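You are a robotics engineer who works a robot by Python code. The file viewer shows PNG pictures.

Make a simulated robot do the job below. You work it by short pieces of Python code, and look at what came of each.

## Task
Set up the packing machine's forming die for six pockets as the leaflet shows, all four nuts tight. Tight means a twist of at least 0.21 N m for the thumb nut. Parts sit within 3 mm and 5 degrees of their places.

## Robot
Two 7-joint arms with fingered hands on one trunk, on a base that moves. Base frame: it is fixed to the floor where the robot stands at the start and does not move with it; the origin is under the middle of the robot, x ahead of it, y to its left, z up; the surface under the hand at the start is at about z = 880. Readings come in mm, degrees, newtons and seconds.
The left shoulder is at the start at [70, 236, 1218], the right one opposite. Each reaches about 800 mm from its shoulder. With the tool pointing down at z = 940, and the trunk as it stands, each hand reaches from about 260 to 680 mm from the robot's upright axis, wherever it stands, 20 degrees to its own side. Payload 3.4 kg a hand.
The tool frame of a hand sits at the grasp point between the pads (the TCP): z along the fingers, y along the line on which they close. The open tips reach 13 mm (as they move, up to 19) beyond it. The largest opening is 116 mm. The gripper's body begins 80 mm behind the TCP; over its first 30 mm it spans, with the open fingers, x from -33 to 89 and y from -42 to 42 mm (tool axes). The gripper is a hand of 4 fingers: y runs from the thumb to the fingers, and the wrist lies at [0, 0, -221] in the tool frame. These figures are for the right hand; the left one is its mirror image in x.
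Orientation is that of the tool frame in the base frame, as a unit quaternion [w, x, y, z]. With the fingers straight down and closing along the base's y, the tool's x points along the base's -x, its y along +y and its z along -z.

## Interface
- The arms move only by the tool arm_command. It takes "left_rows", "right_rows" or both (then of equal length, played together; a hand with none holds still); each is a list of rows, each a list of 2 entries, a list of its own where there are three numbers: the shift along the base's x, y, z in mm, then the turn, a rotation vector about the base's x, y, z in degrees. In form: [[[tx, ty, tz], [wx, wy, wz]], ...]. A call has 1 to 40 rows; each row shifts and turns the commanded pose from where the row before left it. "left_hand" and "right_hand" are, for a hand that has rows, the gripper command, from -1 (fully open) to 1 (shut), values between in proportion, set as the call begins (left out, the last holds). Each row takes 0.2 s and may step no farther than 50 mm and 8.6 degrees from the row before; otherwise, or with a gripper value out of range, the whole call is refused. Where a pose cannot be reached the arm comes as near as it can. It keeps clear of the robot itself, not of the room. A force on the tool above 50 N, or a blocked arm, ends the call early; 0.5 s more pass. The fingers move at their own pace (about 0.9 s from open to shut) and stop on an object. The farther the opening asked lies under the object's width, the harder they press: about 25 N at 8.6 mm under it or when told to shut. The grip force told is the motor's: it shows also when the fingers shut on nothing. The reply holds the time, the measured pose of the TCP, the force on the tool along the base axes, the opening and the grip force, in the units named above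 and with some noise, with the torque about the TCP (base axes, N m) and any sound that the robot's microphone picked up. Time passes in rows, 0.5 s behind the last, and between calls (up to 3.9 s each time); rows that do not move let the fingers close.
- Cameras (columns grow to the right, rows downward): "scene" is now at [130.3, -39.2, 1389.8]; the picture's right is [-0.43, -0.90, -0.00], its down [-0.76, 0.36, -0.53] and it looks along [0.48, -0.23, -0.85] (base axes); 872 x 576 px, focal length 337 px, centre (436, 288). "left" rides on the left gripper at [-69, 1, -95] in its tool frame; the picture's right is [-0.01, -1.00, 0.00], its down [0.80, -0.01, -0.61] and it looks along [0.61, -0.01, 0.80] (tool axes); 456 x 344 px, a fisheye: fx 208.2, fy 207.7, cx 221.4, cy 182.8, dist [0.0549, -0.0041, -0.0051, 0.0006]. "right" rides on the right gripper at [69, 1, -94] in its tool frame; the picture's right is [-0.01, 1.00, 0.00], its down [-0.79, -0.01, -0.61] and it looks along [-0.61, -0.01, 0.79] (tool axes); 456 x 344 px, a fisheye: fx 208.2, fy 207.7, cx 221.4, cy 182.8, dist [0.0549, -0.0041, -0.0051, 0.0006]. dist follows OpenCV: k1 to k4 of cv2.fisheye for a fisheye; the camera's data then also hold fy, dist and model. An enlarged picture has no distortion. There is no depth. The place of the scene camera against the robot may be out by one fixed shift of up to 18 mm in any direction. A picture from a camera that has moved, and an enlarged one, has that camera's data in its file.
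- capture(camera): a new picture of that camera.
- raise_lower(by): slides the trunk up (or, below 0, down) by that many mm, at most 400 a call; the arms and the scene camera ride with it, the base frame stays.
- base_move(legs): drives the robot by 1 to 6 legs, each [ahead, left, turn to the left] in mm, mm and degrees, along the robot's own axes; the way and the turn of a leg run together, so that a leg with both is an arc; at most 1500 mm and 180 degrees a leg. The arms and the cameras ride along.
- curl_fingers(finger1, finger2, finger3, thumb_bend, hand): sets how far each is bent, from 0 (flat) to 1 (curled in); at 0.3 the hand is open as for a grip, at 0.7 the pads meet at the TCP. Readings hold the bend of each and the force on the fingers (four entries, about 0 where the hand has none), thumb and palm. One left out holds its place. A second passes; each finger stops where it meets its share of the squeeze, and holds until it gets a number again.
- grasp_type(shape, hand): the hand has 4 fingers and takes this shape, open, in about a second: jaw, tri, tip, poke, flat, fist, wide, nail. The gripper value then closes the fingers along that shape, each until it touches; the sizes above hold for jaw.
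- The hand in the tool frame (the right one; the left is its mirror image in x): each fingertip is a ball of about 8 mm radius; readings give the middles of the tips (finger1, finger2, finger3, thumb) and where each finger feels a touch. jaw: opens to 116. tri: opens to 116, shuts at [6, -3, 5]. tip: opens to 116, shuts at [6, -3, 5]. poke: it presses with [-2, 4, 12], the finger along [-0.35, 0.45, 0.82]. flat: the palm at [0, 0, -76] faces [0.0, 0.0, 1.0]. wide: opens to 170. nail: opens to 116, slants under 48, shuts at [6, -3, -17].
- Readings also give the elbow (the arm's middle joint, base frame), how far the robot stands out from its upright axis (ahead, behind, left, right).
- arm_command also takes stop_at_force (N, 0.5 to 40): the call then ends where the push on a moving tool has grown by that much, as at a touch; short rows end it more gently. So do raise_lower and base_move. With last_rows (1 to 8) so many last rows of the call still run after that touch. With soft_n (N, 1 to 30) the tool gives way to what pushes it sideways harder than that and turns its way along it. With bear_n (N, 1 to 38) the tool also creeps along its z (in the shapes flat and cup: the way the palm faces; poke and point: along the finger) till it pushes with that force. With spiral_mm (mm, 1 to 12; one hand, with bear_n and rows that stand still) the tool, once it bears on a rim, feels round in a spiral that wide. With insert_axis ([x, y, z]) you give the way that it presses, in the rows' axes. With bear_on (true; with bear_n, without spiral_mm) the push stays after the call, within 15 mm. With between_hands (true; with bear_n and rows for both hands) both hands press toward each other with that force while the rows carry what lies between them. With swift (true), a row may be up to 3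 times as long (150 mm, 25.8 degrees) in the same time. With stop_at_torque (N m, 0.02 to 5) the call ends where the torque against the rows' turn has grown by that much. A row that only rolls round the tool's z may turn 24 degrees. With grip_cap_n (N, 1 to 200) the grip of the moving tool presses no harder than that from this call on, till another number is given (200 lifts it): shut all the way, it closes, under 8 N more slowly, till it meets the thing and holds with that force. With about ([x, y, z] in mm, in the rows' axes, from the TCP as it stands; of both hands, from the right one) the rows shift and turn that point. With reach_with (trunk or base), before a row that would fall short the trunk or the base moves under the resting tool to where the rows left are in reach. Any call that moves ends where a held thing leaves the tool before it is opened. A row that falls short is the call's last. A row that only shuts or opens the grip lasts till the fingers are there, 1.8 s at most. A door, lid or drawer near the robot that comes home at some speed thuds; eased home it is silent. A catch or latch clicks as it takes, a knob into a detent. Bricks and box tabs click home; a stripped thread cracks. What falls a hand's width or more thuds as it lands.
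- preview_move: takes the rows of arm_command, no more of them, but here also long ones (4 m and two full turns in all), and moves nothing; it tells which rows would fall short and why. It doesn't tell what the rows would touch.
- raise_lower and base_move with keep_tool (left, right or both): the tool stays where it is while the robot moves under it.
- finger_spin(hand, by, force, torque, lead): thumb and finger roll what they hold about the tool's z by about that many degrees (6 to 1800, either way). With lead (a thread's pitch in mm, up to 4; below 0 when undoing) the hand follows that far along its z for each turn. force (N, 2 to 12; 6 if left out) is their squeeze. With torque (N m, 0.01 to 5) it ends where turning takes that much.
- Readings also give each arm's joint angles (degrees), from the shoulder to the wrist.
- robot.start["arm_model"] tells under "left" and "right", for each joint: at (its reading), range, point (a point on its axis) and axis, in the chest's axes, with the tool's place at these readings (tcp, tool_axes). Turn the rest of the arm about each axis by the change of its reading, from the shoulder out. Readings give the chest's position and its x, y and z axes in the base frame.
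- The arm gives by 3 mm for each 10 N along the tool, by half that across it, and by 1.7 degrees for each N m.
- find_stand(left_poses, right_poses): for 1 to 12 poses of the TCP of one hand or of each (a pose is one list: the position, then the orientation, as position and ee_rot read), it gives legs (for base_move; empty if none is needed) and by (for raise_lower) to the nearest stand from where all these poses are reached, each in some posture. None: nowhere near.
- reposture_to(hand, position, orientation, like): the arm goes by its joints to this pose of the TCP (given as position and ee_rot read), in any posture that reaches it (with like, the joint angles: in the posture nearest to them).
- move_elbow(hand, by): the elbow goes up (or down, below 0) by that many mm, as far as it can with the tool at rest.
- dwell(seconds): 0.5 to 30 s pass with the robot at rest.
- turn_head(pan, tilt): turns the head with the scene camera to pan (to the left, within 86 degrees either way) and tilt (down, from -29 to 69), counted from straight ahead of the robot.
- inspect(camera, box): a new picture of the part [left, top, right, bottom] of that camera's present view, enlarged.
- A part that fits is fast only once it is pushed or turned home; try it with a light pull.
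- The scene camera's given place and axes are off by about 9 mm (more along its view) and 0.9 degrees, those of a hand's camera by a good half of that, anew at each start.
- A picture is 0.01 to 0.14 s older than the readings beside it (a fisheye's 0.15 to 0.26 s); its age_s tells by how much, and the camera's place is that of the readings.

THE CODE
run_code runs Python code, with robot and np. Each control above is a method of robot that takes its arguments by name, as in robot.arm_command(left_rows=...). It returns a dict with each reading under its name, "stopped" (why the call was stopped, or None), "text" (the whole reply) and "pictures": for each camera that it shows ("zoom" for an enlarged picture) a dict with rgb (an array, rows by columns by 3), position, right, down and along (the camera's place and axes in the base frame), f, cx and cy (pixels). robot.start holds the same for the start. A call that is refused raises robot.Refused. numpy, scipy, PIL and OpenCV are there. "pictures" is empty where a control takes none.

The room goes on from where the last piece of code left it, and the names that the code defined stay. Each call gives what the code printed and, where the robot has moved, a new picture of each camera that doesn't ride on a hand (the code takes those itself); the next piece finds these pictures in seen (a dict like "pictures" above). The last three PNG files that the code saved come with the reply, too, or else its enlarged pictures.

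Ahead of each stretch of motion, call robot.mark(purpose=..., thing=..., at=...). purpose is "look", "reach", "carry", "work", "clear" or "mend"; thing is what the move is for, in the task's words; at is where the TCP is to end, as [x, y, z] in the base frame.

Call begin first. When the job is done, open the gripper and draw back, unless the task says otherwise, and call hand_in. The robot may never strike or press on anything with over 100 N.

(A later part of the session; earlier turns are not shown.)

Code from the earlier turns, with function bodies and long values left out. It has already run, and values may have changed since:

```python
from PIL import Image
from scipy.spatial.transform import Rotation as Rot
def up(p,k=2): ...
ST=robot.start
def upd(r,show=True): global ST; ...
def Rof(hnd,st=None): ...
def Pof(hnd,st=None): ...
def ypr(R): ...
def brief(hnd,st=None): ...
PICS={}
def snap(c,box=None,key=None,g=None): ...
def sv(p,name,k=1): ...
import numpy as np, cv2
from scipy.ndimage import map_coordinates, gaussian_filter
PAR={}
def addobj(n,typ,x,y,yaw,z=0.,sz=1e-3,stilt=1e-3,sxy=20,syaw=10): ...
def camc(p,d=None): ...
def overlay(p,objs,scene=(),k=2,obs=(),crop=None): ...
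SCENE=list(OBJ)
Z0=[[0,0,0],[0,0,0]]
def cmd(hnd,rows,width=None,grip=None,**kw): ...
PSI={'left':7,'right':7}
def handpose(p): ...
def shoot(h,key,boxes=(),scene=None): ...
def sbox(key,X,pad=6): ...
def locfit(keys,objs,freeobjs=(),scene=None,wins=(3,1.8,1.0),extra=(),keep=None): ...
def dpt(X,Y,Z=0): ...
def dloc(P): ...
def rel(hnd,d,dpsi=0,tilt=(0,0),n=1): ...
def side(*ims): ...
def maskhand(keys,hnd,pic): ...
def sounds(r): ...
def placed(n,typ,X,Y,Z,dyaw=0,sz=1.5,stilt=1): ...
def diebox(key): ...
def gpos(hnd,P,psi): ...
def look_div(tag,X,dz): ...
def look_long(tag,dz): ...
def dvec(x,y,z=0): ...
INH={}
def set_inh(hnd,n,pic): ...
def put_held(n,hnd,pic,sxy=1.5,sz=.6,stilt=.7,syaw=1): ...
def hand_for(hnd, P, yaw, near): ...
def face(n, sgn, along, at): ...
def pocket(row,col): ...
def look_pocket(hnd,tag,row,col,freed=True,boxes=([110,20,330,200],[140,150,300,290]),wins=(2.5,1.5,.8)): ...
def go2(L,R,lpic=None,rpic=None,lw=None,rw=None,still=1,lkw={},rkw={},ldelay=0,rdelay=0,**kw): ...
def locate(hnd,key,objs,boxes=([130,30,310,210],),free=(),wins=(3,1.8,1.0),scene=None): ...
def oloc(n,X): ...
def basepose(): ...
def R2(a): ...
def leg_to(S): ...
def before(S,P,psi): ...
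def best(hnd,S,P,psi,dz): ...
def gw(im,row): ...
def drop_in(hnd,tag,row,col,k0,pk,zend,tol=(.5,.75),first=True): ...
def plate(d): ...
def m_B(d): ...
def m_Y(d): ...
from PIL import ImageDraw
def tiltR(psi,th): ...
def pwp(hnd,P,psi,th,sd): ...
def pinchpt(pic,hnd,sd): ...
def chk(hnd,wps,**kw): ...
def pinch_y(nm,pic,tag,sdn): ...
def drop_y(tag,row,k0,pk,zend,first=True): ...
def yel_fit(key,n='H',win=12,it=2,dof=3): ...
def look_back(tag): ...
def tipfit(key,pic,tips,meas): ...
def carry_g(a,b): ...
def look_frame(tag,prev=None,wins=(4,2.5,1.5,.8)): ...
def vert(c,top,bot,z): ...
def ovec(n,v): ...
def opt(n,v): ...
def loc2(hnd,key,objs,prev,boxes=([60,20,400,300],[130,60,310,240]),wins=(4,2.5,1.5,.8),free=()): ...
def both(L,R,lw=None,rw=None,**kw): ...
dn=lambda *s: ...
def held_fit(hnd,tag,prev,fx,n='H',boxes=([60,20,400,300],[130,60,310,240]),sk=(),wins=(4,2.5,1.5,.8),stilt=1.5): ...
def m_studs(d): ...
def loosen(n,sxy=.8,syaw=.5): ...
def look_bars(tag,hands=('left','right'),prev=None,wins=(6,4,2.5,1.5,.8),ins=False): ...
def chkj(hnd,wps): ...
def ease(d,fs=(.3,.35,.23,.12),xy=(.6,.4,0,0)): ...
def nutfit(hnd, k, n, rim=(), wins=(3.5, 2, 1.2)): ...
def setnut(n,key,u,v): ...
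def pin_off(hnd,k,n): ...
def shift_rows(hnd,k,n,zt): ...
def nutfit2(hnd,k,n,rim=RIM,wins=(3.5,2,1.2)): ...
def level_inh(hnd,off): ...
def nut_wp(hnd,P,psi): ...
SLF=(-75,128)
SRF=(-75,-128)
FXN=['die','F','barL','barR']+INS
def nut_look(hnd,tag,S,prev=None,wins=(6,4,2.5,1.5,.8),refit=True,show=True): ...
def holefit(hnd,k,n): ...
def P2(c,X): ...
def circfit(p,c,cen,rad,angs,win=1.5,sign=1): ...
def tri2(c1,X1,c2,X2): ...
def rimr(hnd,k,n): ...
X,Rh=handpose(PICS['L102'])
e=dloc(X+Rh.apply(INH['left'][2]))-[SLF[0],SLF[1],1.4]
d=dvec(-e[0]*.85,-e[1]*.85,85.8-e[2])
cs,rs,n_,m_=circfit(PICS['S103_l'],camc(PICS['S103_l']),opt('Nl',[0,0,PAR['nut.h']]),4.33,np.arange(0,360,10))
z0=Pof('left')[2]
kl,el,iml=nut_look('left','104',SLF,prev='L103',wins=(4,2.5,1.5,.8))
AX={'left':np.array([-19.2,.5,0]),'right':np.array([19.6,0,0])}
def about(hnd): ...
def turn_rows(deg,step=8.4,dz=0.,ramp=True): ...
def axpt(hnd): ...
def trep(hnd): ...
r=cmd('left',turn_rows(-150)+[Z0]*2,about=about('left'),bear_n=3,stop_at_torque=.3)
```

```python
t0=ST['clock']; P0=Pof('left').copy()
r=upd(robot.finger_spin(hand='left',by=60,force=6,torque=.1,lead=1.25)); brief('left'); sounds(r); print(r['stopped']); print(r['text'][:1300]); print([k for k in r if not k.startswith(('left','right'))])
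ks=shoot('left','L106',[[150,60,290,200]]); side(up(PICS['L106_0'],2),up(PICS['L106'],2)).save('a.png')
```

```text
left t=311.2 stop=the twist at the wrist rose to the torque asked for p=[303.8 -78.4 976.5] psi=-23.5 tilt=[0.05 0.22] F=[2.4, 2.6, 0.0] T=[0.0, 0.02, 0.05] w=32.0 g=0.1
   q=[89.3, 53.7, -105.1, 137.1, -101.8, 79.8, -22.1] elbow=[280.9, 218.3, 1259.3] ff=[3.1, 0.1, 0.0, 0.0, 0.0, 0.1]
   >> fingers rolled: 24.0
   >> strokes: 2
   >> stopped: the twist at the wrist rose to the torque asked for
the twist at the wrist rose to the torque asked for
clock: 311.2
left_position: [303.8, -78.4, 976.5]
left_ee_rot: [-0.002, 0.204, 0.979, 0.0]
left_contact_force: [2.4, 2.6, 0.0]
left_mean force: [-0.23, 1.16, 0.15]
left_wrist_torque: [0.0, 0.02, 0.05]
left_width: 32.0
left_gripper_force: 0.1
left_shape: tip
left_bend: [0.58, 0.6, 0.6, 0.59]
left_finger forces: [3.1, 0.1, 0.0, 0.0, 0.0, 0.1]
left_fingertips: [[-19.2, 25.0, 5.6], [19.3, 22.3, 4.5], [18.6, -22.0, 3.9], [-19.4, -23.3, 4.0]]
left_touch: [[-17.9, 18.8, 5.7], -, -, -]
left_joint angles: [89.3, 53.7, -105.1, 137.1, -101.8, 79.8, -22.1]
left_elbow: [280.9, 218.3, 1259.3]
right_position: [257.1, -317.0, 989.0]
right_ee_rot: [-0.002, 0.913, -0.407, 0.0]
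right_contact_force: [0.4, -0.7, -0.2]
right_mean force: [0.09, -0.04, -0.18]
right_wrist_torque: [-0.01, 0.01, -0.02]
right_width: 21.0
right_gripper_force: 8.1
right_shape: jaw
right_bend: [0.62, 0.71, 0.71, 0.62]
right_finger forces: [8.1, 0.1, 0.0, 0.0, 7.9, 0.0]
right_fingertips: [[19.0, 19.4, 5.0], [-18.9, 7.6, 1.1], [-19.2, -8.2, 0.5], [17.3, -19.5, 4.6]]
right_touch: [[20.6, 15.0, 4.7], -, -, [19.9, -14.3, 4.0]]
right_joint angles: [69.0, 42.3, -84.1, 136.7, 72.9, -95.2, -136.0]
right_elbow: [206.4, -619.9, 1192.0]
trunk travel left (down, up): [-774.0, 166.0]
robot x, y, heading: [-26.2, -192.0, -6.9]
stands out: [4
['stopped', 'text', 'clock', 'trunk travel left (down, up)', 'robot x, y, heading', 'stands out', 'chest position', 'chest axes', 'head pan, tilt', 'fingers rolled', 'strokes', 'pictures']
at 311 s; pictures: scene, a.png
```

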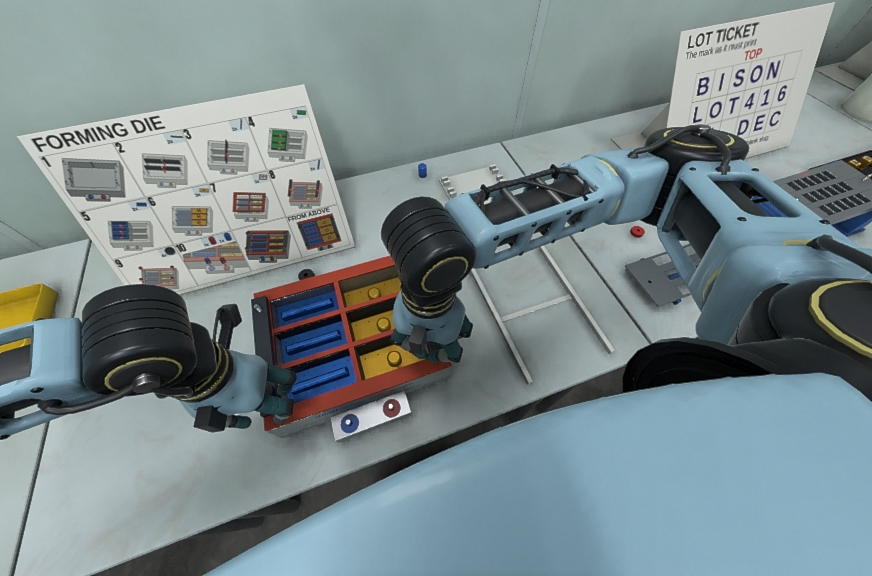

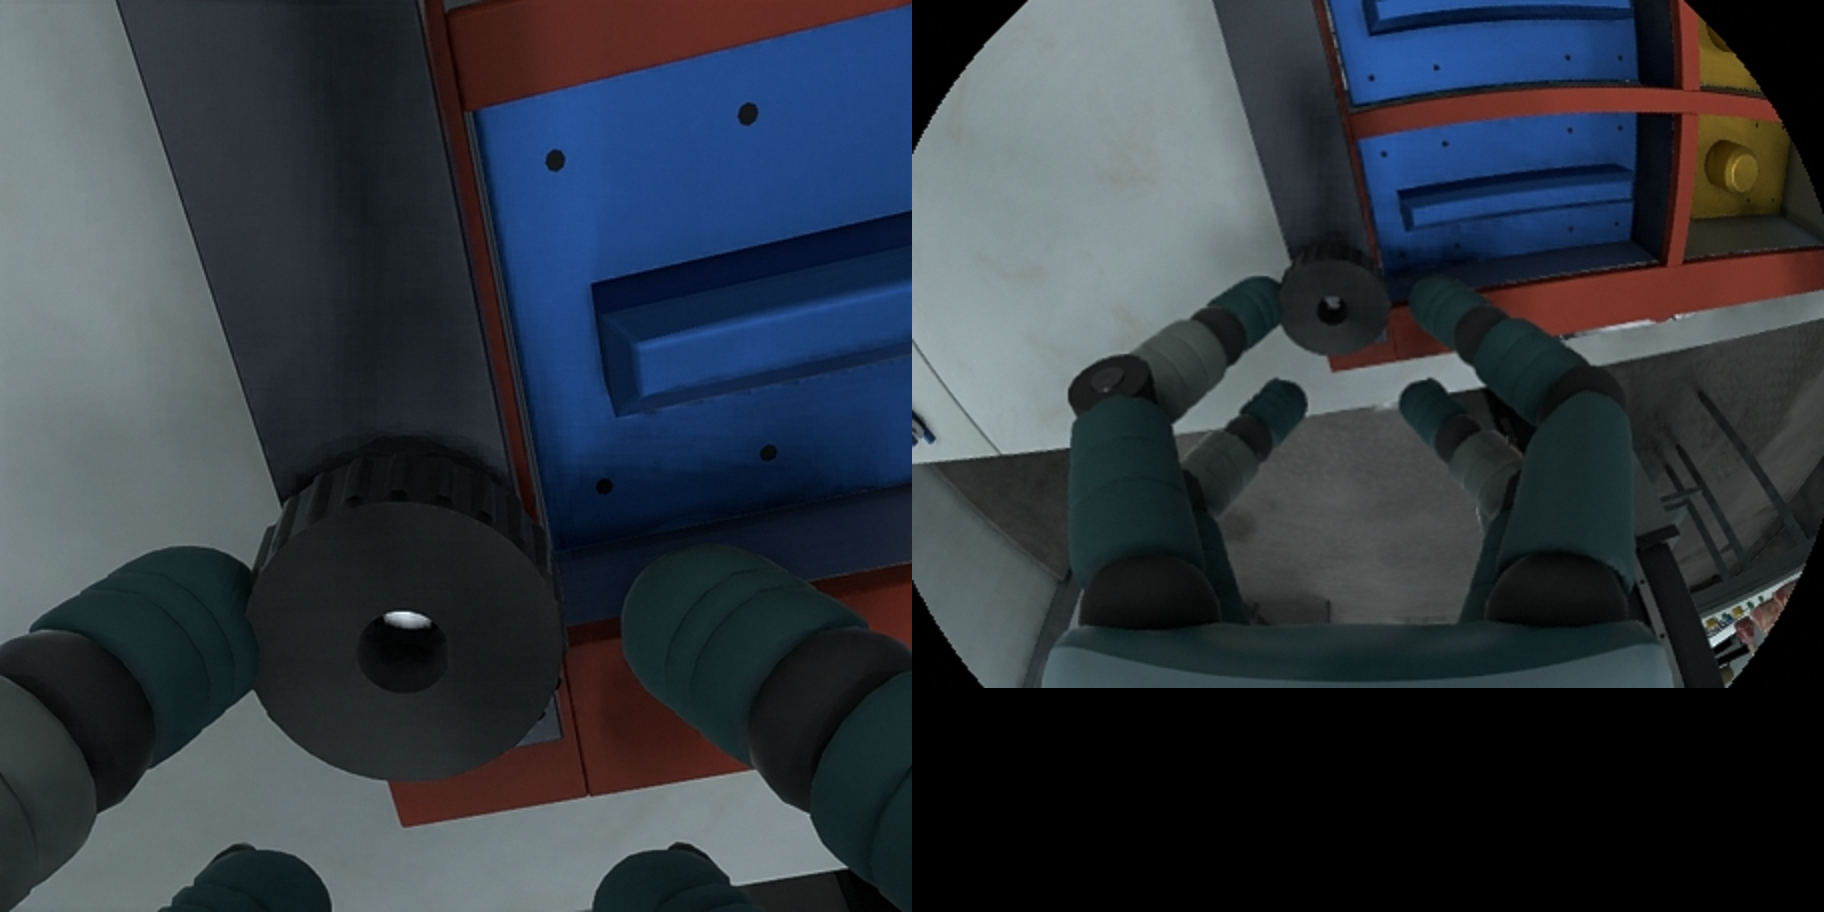

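```python
AXP={'left':np.array([323.1,-81.2,0.])}
def syncpsi(hnd):
    p=ypr(Rof(hnd))[0]; PSI[hnd]=p+360*round((PSI[hnd]-p)/360); return PSI[hnd]
PSI['left']=-23.5; syncpsi('left')
def smooth(n,r=3):
    w=np.ones(n); 
    for i in range(min(r,n//2)): w[i]=w[-1-i]=(i+1)/(r+1)
    return w/w.sum()
def back_rows(hnd,psi,z,hop=0,step=24):
    # open-fingered stroke back about the stud, ending centred on it at height z
    deg=psi-syncpsi(hnd); n=int(np.ceil(abs(deg)/step))+3; w=smooth(n); A=axpt(hnd); e=AXP[hnd]-A; e[2]=z-A[2]
    if np.hypot(*e[:2])<.5: e[:2]=0
    tl=ypr(Rof(hnd))[1]; tl=tl if np.hypot(*tl)>.6 else tl*0
    c=np.zeros(n); c[:3]=[.45,.35,.2]; hz=np.zeros(n); hz[:2]=.5; hz[-3:]=-1/3
    return [[[e[0]*c[i],e[1]*c[i],e[2]*w[i]+hop*hz[i]],[-tl[0]*w[i],-tl[1]*w[i],deg*w[i]]] for i in range(n)]
def back(hnd,psi,z,hop=0,width=44):
    r=cmd(hnd,[Z0]+back_rows(hnd,psi,z,hop)+[Z0],width=width,about=about(hnd),swift=True); PSI[hnd]=psi; syncpsi(hnd); trep(hnd); return r
r=back('left',156,974.9)
ks=shoot('left','L107',[[150,60,290,200]]); sv(PICS['L107_0'],'a.png',2)
```

```text
left t=314.7 stop=None p=[342.6 -90.  973.6] psi=155.8 tilt=[-0.22  0.05] F=[-0.4, -0.1, 0.3] T=[0.01, 0.01, 0.01] w=44.8 g=0.1
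   q=[79.6, 51.1, -94.5, 128.6, -103.1, 84.1, 151.0] elbow=[285.0, 209.0, 1234.4] ff=[0.0, 0.0, 0.0, 0.1, 0.0, 0.0]
   axis [324.9 -82.6 973.6] F [-0.4 -0.1  0.3] Tz about the nut 0.005
at 315 s; pictures: scene, a.png
```

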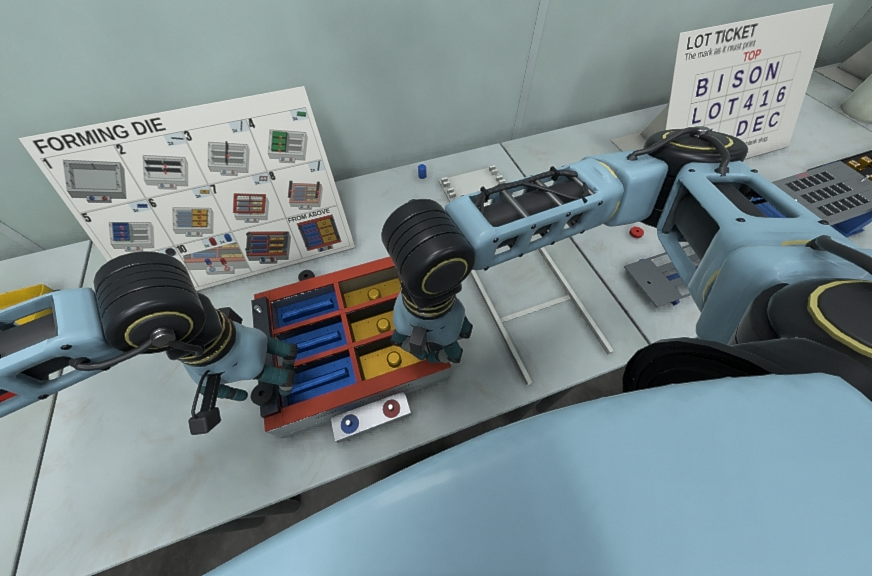

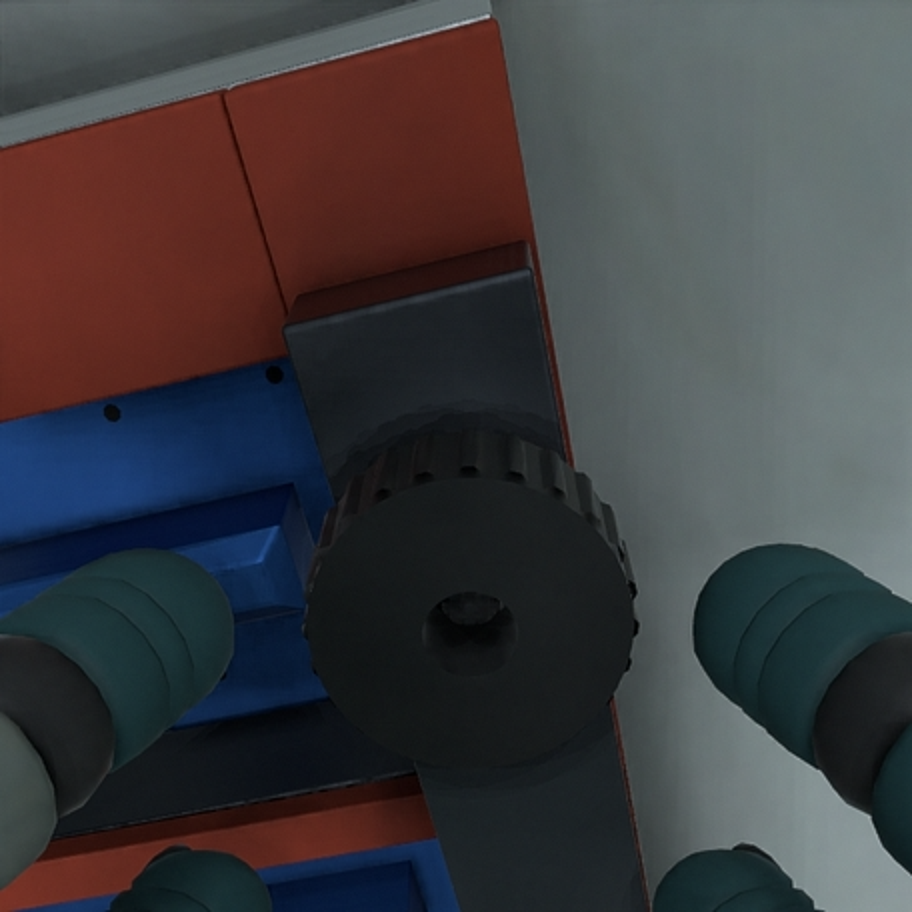

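```python
def pinch(hnd,z=None,cap=9,n=3):
    e=AXP[hnd]-axpt(hnd); e[2]=0 if z is None else z-axpt(hnd)[2]
    if np.hypot(*e[:2])<.6: e[:2]=0
    if abs(e[2])<.5: e[2]=0
    r=cmd(hnd,[[(e*.8).tolist(),[0,0,0]]]+[Z0]*(n-1),width=12 if hnd=='left' else 4,grip_cap_n=cap); trep(hnd); return r
r=pinch('left',974.9)
zs=[axpt('left')[2]]
r=cmd('left',turn_rows(-310,step=8.5)+[Z0]*2,about=about('left'),bear_n=2.5,stop_at_torque=.3); PSI['left']-=310; syncpsi('left'); trep('left'); print(PSI)
ks=shoot('left','L108',[[150,60,290,200]]); sbox('S108_l',[dpt(-75+i*35,128+j*35,90) for i in(-1,1) for j in(-1,1)])
side(up(PICS['L108_0'],2),up(PICS['S108_l'],1)).save('a.png')
```

```text
left t=315.9 stop=None p=[339.8 -89.  973.2] psi=155.8 tilt=[-0.25 -0.06] F=[0.6, -0.3, -0.1] T=[-0.01, -0.02, -0.02] w=23.5 g=8.9
   q=[79.5, 51.5, -94.5, 129.1, -103.2, 84.1, 151.1] elbow=[286.8, 211.0, 1236.9] ff=[8.1, 0.1, 0.0, 0.1, 8.1, 0.0]
   axis [322.1 -81.6 973.1] F [ 0.92 -0.6  -0.23] Tz about the nut -0.024
left t=324.2 stop=None p=[339.5 -72.9 971.5] psi=-153.9 tilt=[-0.03  0.11] F=[1.2, -0.6, 2.1] T=[-0.01, 0.02, 0.04] w=22.6 g=9.2
   q=[87.8, 54.2, -103.6, 130.4, -101.1, 79.2, -159.6] elbow=[280.5, 221.6, 1254.7] ff=[8.9, 0.1, 0.0, 0.0, 7.8, 0.1]
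   axis [322.5 -81.8 971.5] F [1.58 0.48 2.49] Tz about the nut 0.034
{'left': np.float64(-153.8733253318165), 'right': 132}
at 324 s; pictures: scene, a.png
```

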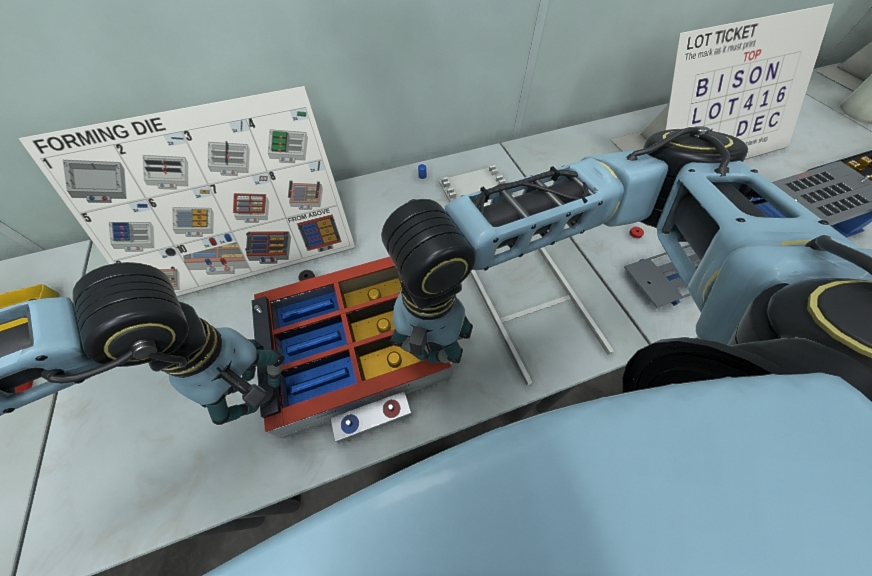

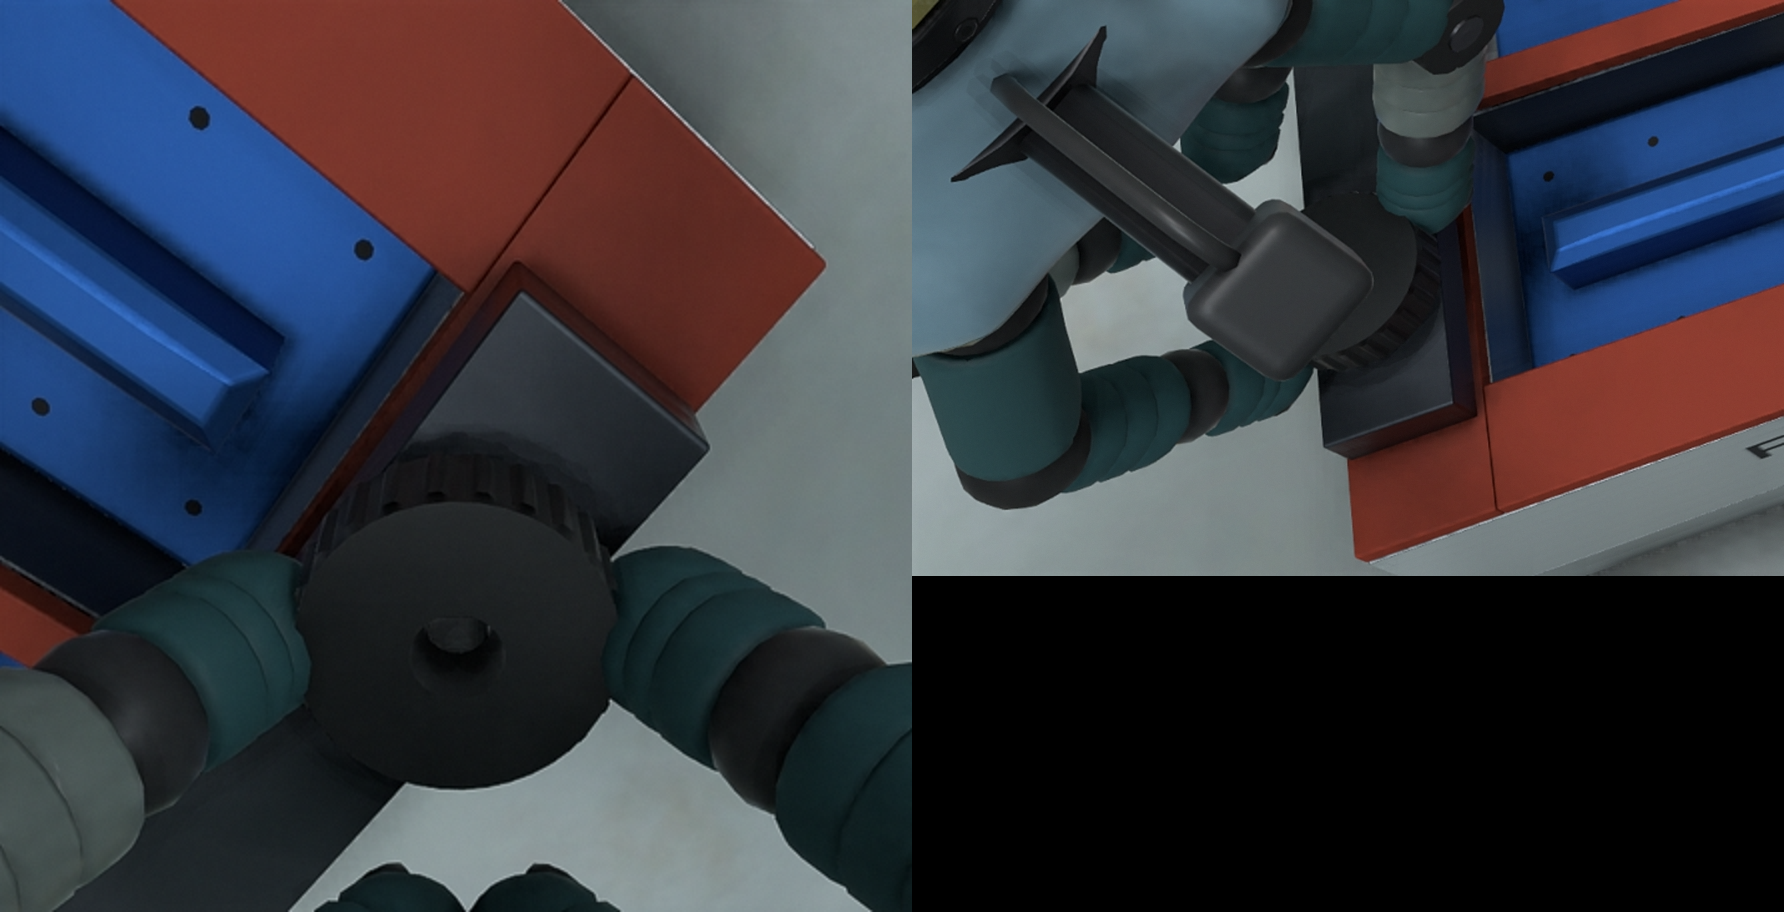

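```python
def nut_height(hnd,k,S,z0,fit=True,wins=(6,4,2.5,1.5,.8)):
    ks=[x for x in (k,k+'_0',k+'_1',k+'_2') if x in PICS]; n='N'+hnd[0]; P=dpt(S[0],S[1],0); addobj(n,'nut',P[0],P[1],0,z=z0-PAR['nut.h'])
    if fit: maskhand(ks,hnd,k); O,sd=locfit(ks,FXN,scene=SCENE+[n],wins=wins)
    p=PICS[k+'_0']; c=camc(p); X,Rh=handpose(PICS[k]); sg=1 if hnd=='left' else -1; ex=Rh.apply([sg,0,0]); a0=np.degrees(np.arctan2(ex[1],ex[0]))
    G=gaussian_filter(p['rgb'].astype(float),(.8,.8,0)); gy,gx=np.gradient(G,axis=(0,1)); E=np.sqrt((gx**2+gy**2).sum(2)); E=np.minimum(E,np.percentile(E,97))
    far=np.radians(a0+np.arange(-50,51,2)); near=np.radians(a0+180+np.arange(-50,51,2)); al=np.radians(np.arange(0,360,8))
    def sc(z,dx=0,dy=0):
        t=dpt(S[0],S[1],z)+[dx,dy,0]; s=0
        for ang,r_,w in ((far,14.85,1),(near,14.75,.7),(al,4.32,1)):
            uv=P2(c,t+np.c_[r_*np.cos(ang),r_*np.sin(ang),0*ang]); s+=w*map_coordinates(E,[uv[:,1],uv[:,0]],order=1).mean()
        return s
    ey=np.cross([0,0,1],ex); best=max((sc(z,*(d*ey[:2])),z,d) for z in np.arange(z0-6,z0+6,.1) for d in np.arange(-.8,.81,.2))
    PAR[n+'.z']=best[1]-PAR['nut.h']; print(k,'nut top Z %.2f (side %.1f) hand Z %.2f'%(best[1],best[2],dloc(X)[2])); return best[1]
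for k in ('L104','L105','L106','L107','L108'): nut_height('left',k,SLF,92)
overlay(PICS['L108_0'],FXN+['Nl'],SCENE+['Nl']).save('a.png')
```

```text
L104 nut top Z 92.00 (side 0.2) hand Z 96.28
L105 nut top Z 91.10 (side -0.2) hand Z 94.62
L106 nut top Z 91.00 (side -0.4) hand Z 96.32
L107 nut top Z 91.40 (side -0.0) hand Z 94.85
L108 nut top Z 90.80 (side -0.2) hand Z 92.73
at 324 s; pictures: a.png
```

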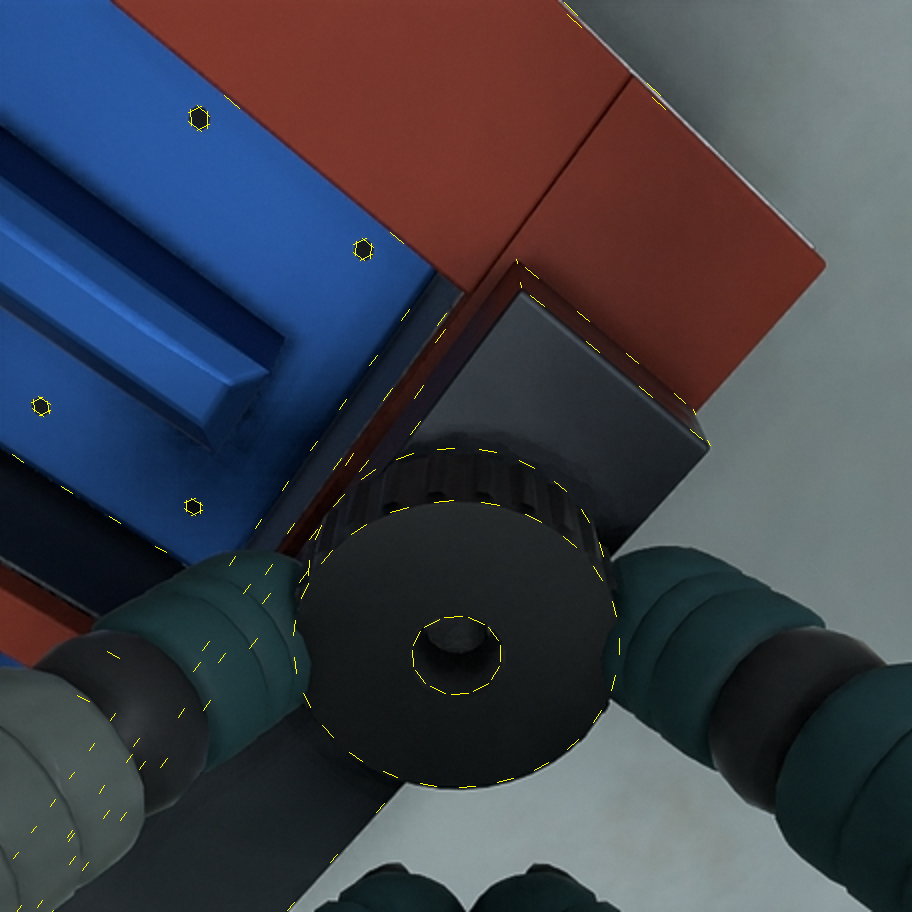

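```python
def orbit(hnd,rows):
    # rows about the nut's axis -> rows of the TCP
    a=Rof(hnd).apply(AX[hnd]); out=[]
    for d,w in rows:
        b=Rot.from_rotvec(np.radians(w)).apply(a); out.append([(np.array(d)+a-b).tolist(),[float(x) for x in w]]); a=b
    return out
level_inh('right',[21.1,1.2,15.4]); AX['right']=np.array([21.3,-.3,0])
kr,er,imr=nut_look('right','109',SRF,prev='R102',wins=(4,2.5,1.5,.8))
d=dvec(-er[0],-er[1],85.3-er[2]); print(d)
AXP['left']=np.array([323.1,-81.4,0])
Lr=[Z0]+orbit('left',back_rows('left',156,973.6))+[Z0]; Rr=[[(d*f).tolist(),[0,0,0]] for f in (.4,.4,.2)]
print(max(np.linalg.norm(x[1]) for x in Lr),len(Lr))
r=both(Lr,Rr,lw=44,swift=True); PSI['left']=156; syncpsi('left'); trep('left')
kr,er,imr=nut_look('right','110',SRF,prev='R109',wins=(4,2.5,1.5,.8))
ks=shoot('left','L110',[[150,60,290,200]]); side(up(PICS['L110_0'],2),imr).save('a.png')
```

```text
hole n 26 med 0.09
right nut bottom vs stud [ 0.16 -0.26 91.75] tilt [ 0.16 -0.22] in hand [21.23  1.22 15.4 ]
[-0.11  0.29 -6.45]
23.83640964090896 18
left t=328.1 stop=None p=[342.2 -88.  973.6] psi=155.9 tilt=[-0.11  0.02] F=[-0.2, 0.3, 0.2] T=[0.01, 0.02, -0.01] w=44.4 g=0.1
   q=[70.5, 51.4, -84.5, 129.1, -105.8, 89.9, 149.8] elbow=[279.7, 214.0, 1202.7] ff=[0.0, 0.0, 0.1, 0.1, 0.1, 0.1]
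right t=328.1 stop=None p=[ 257.5 -316.6  982.3] psi=131.9 tilt=[ 0.16 -0.2 ] F=[-0.4, 0.2, -0.7] T=[-0.01, 0.01, 0.0] w=20.9 g=8.0
   q=[68.4, 42.2, -84.4, 136.5, 72.1, -95.0, -136.1] elbow=[204.9, -619.3, 1186.0] ff=[8.0, 0.0, 0.0, 0.0, 7.9, 0.0]
   axis [324.5 -80.6 973.6] F [-0.2  0.3  0.2] Tz about the nut -0.006
 hole n 26 med 0.09
right nut bottom vs stud [-0.19 -0.08 85.59] tilt [ 0.17 -0.17] in hand [21.3   1.22 15.4 ]
at 328 s; pictures: scene, a.png
```

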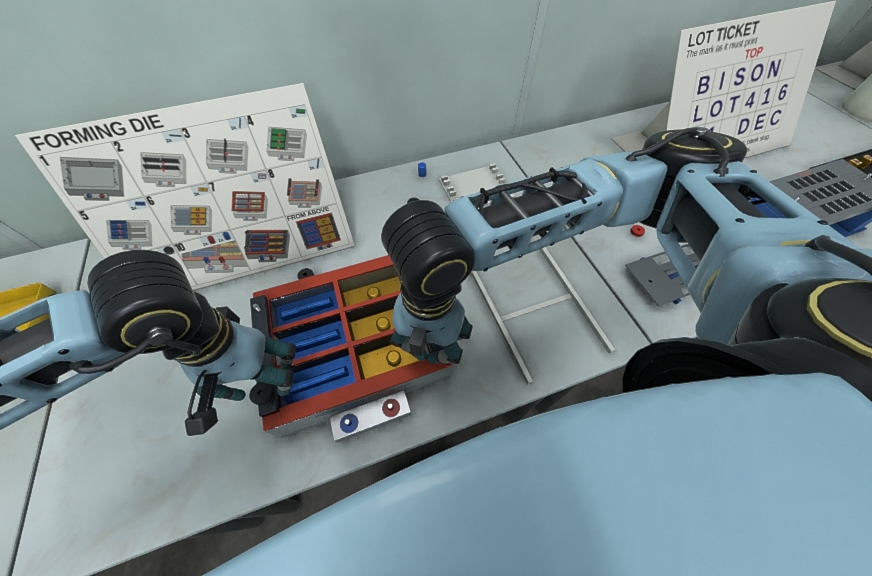

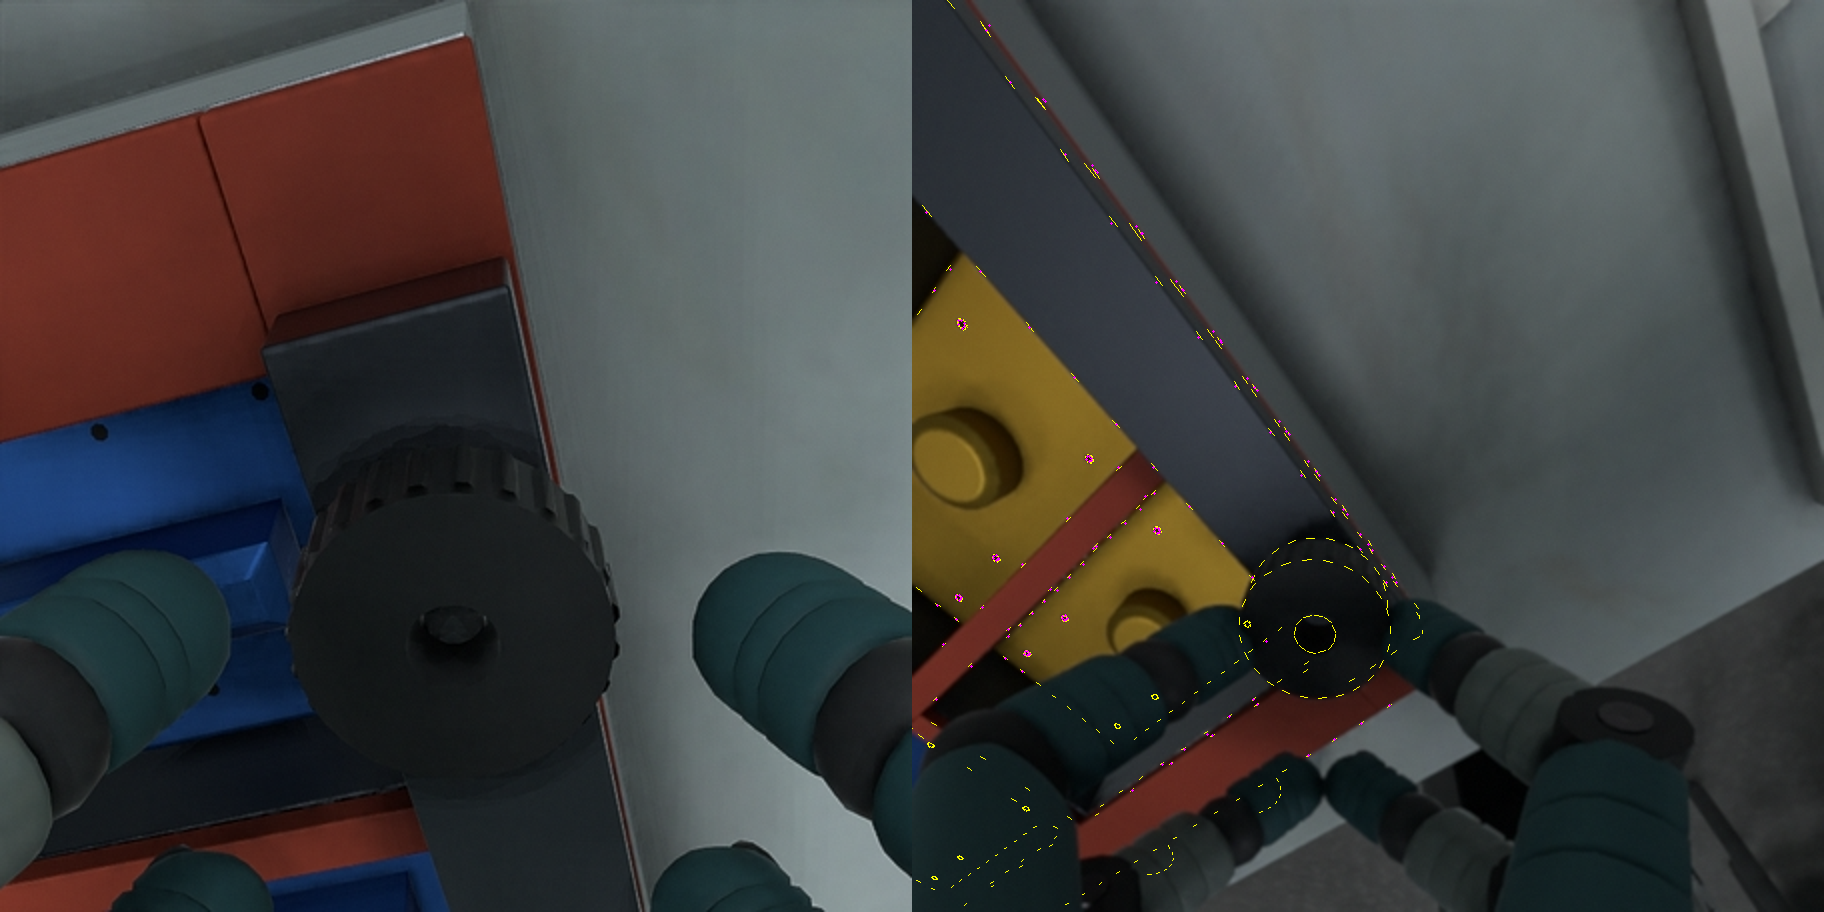

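```python
robot.mark(purpose='work',thing='thumb nuts',at=[float(v) for v in Pof('right')-[0,0,12]])
z0=Pof('right')[2]
r=both([Z0],dn(*[.8]*9),lw=12,grip_cap_n=9,stop_at_force=2.5); print('went down',z0-Pof('right')[2]); trep('left'); trep('right')
kr,er,imr=nut_look('right','111',SRF,prev='R110',wins=(4,2.5,1.5,.8),refit=False)
side(up(PICS['R110_0'],2),up(PICS['R111_0'],2)).save('a.png')
```

```text
left t=330.4 stop=stopped in row 6 (right hand): the force on the tool changed by as much as was asked; the commanded pose now lies on the row's line, as far along as the tool got p=[342.1 -87.9 973.7] psi=155.9 tilt=[-0.11  0.02] F=[0.3, -0.1, 0.1] T=[-0.01, 0.02, 0.0] w=20.5 g=9.3
   q=[70.5, 51.4, -84.5, 129.1, -105.7, 89.9, 149.7] elbow=[279.7, 214.0, 1202.7] ff=[8.5, 0.1, 0.0, 0.0, 7.7, 0.0]
right t=330.4 stop=stopped in row 6 (right hand): the force on the tool changed by as much as was asked; the commanded pose now lies on the row's line, as far along as the tool got p=[ 257.2 -316.3  981. ] psi=132.1 tilt=[ 0.16 -0.2 ] F=[0.9, 0.3, 0.1] T=[-0.02, -0.05, 0.01] w=21.8 g=5.3
   q=[68.2, 42.3, -84.7, 136.5, 71.7, -94.8, -136.1] elbow=[204.5, -614.8, 1183.7] ff=[5.4, 0.0, 0.0, 0.0, 5.6, 0.0]
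went down 1.2999999999999545
   axis [324.4 -80.5 973.7] F [ 0.3 -0.1  0.1] Tz about the nut 0.000
   axis [ 271.7 -331.9  981. ] F [0.9 0.3 0.1] Tz about the nut -0.008
right nut bottom vs stud [-0.45 -0.35 83.41] tilt [ 0.15 -0.19] in hand [21.3   1.22 15.4 ]
at 330 s; pictures: scene, a.png
```

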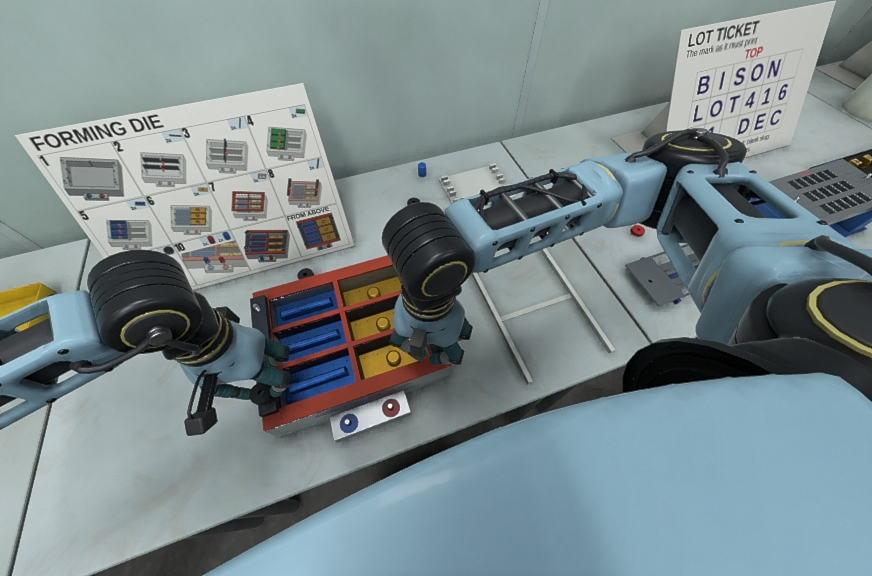

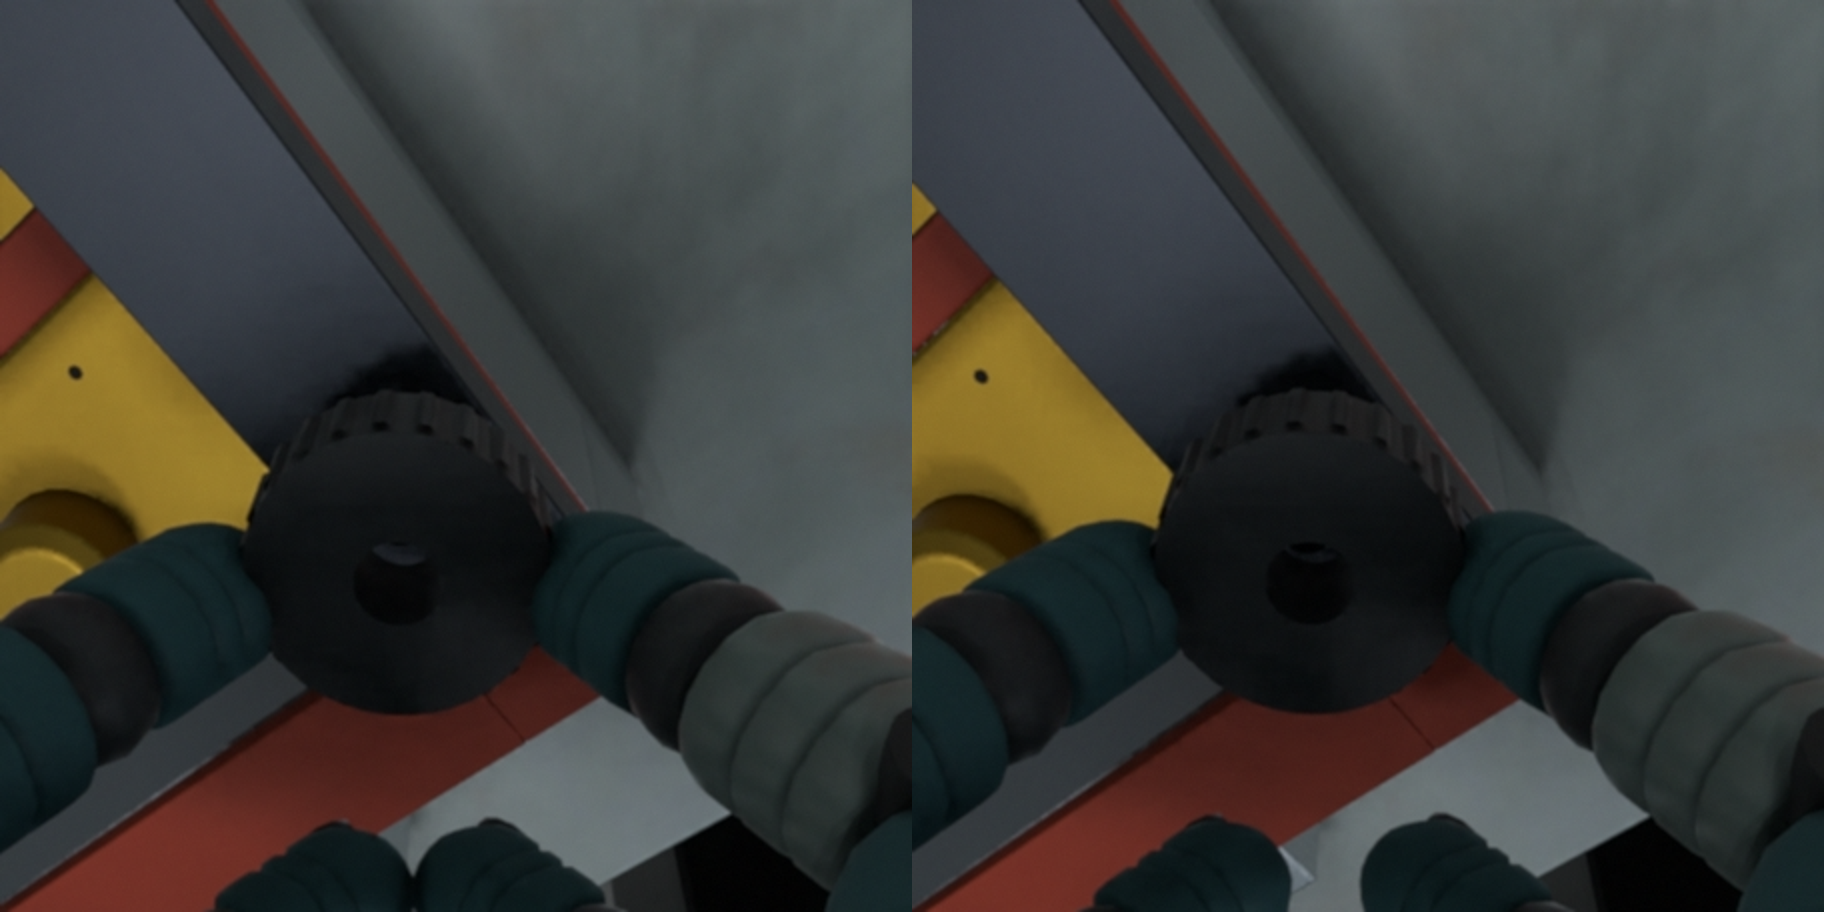

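```python
p=snap('right',[196,132,226,162],'R111_h'); c=camc(p); im=Image.fromarray(np.clip(p['rgb'].astype(float)*4,0,255).astype(np.uint8)).resize((912,912),Image.BICUBIC); dr=ImageDraw.Draw(im); th=np.radians(np.arange(0,360,5))
top=opt('Nr',[0,0,PAR['nut.h']])
for cen,rr,col in ((top,4.32,'yellow'),(top-[0,0,14],4.32,'cyan'),(dpt(*SRF,83.8),3.2,'red'),(dpt(*SRF,83),4,'orange')):
    for u,v in P2(c,cen+np.c_[rr*np.cos(th),rr*np.sin(th),0*th]): dr.ellipse([2*u-1,2*v-1,2*u+2,2*v+2],fill=col)
pl=snap('left',None,'L111'); carry_g('L107','L111'); cl=camc(pl); uv=P2(cl,dpt(*SRF,88))[0]; print(uv,p['g'],PICS['R111']['g'])
pz=snap('left',[max(0,uv[0]-22),uv[1]-22,max(0,uv[0]-22)+44,uv[1]+22],'L111_z')
side(im,up(pz,2)).save('a.png')
```

```text
[ -5.91 209.71] ('right', (np.float64(304.1), np.float64(-368.6), np.float64(1074.4))) ('right', (np.float64(304.1), np.float64(-368.6), np.float64(1074.4)))
at 330 s; pictures: a.png
```

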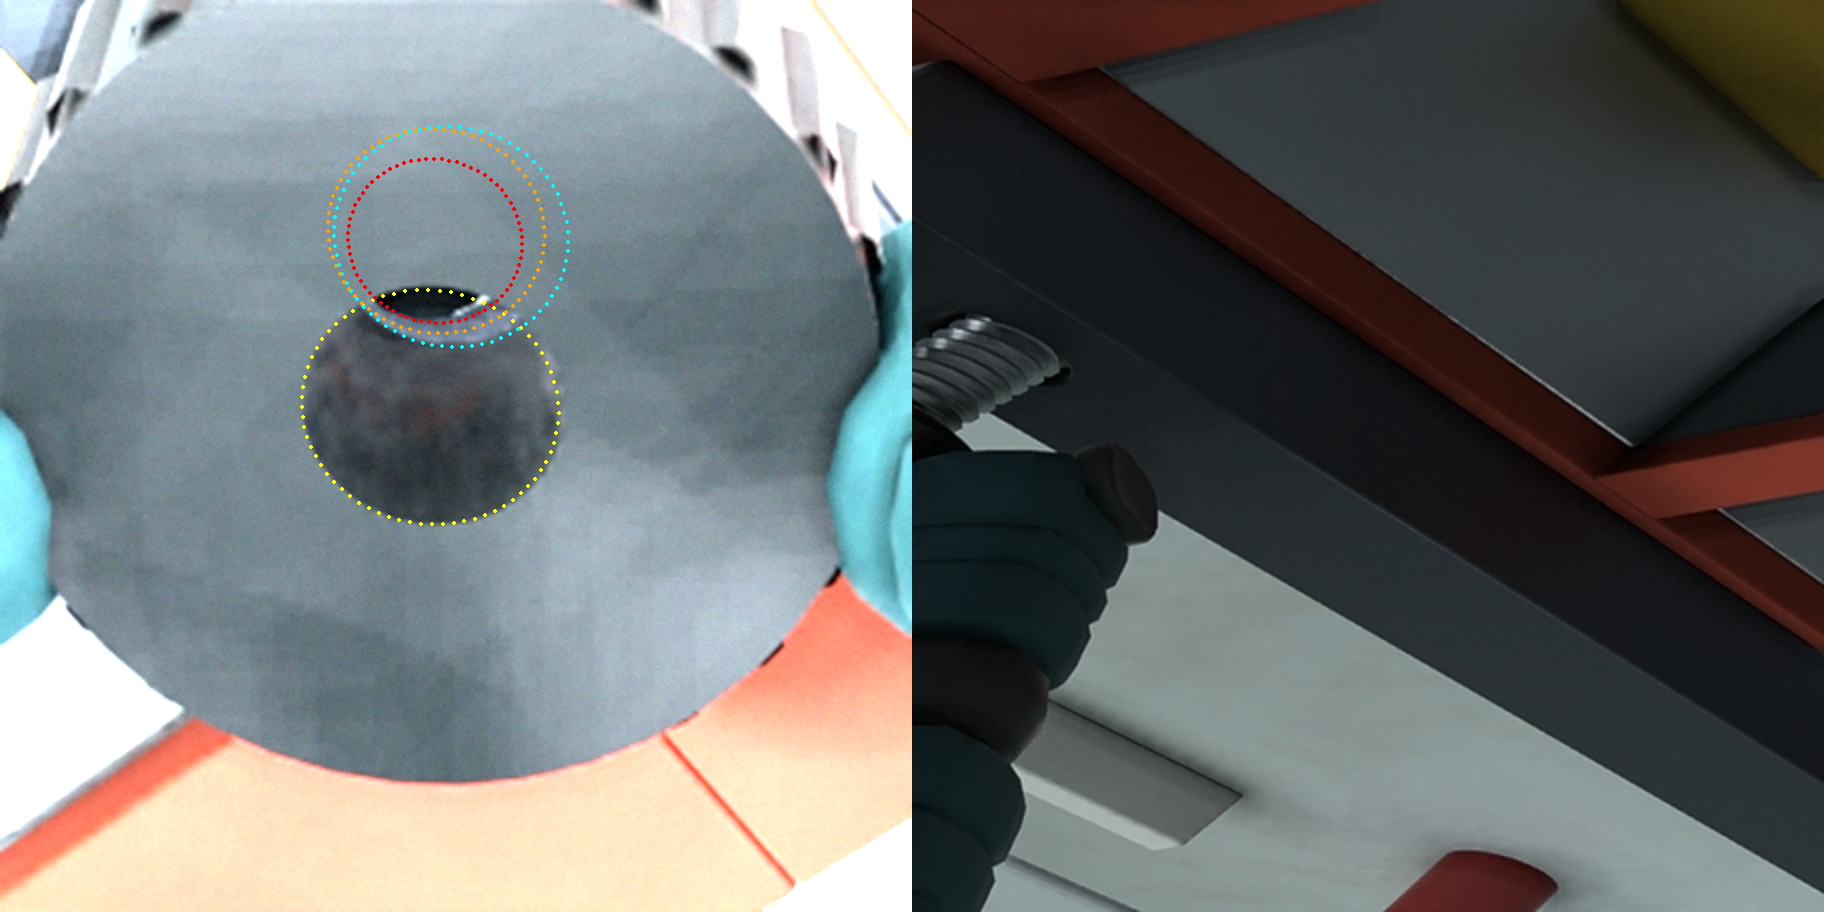

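```python
z0=Pof('right')[2]; d=Rof('right').apply([.4,-.9,0])
r=cmd('right',[[[d[0],d[1],.3],[0,0,0]],Z0]+dn(*[.8]*9),width=4,grip_cap_n=20,stop_at_force=3); print('went down',z0-Pof('right')[2]); trep('right')
kr,er,imr=nut_look('right','112',SRF,prev='R111',wins=(4,2.5,1.5,.8),refit=False)
p=snap('right',[196,132,226,162],'R112_h'); im=Image.fromarray(np.clip(p['rgb'].astype(float)*4,0,255).astype(np.uint8)).resize((912,912),Image.BICUBIC)
side(up(PICS['R112_0'],2),im).save('a.png')
```

```text
right t=333.1 stop=stopped in row 11 (right hand): the force on the tool changed by as much as was asked; the commanded pose now lies on the row's line, as far along as the tool got p=[ 257.7 -315.9  975.6] psi=132.1 tilt=[ 0.21 -0.09] F=[-2.2, 2.9, -2.6] T=[-0.04, 0.02, 0.02] w=20.1 g=18.1
   q=[67.6, 42.2, -85.3, 135.9, 70.8, -94.3, -136.5] elbow=[207.0, -617.8, 1183.9] ff=[17.3, 0.1, 0.0, 0.0, 18.0, 0.0]
went down 5.399999999999977
   axis [ 272.2 -331.5  975.6] F [-2.2  2.9 -2.6] Tz about the nut 0.012
right nut bottom vs stud [-0.59  0.78 77.96] tilt [ 0.17 -0.15] in hand [21.3   1.22 15.4 ]
at 333 s; pictures: scene, a.png
```

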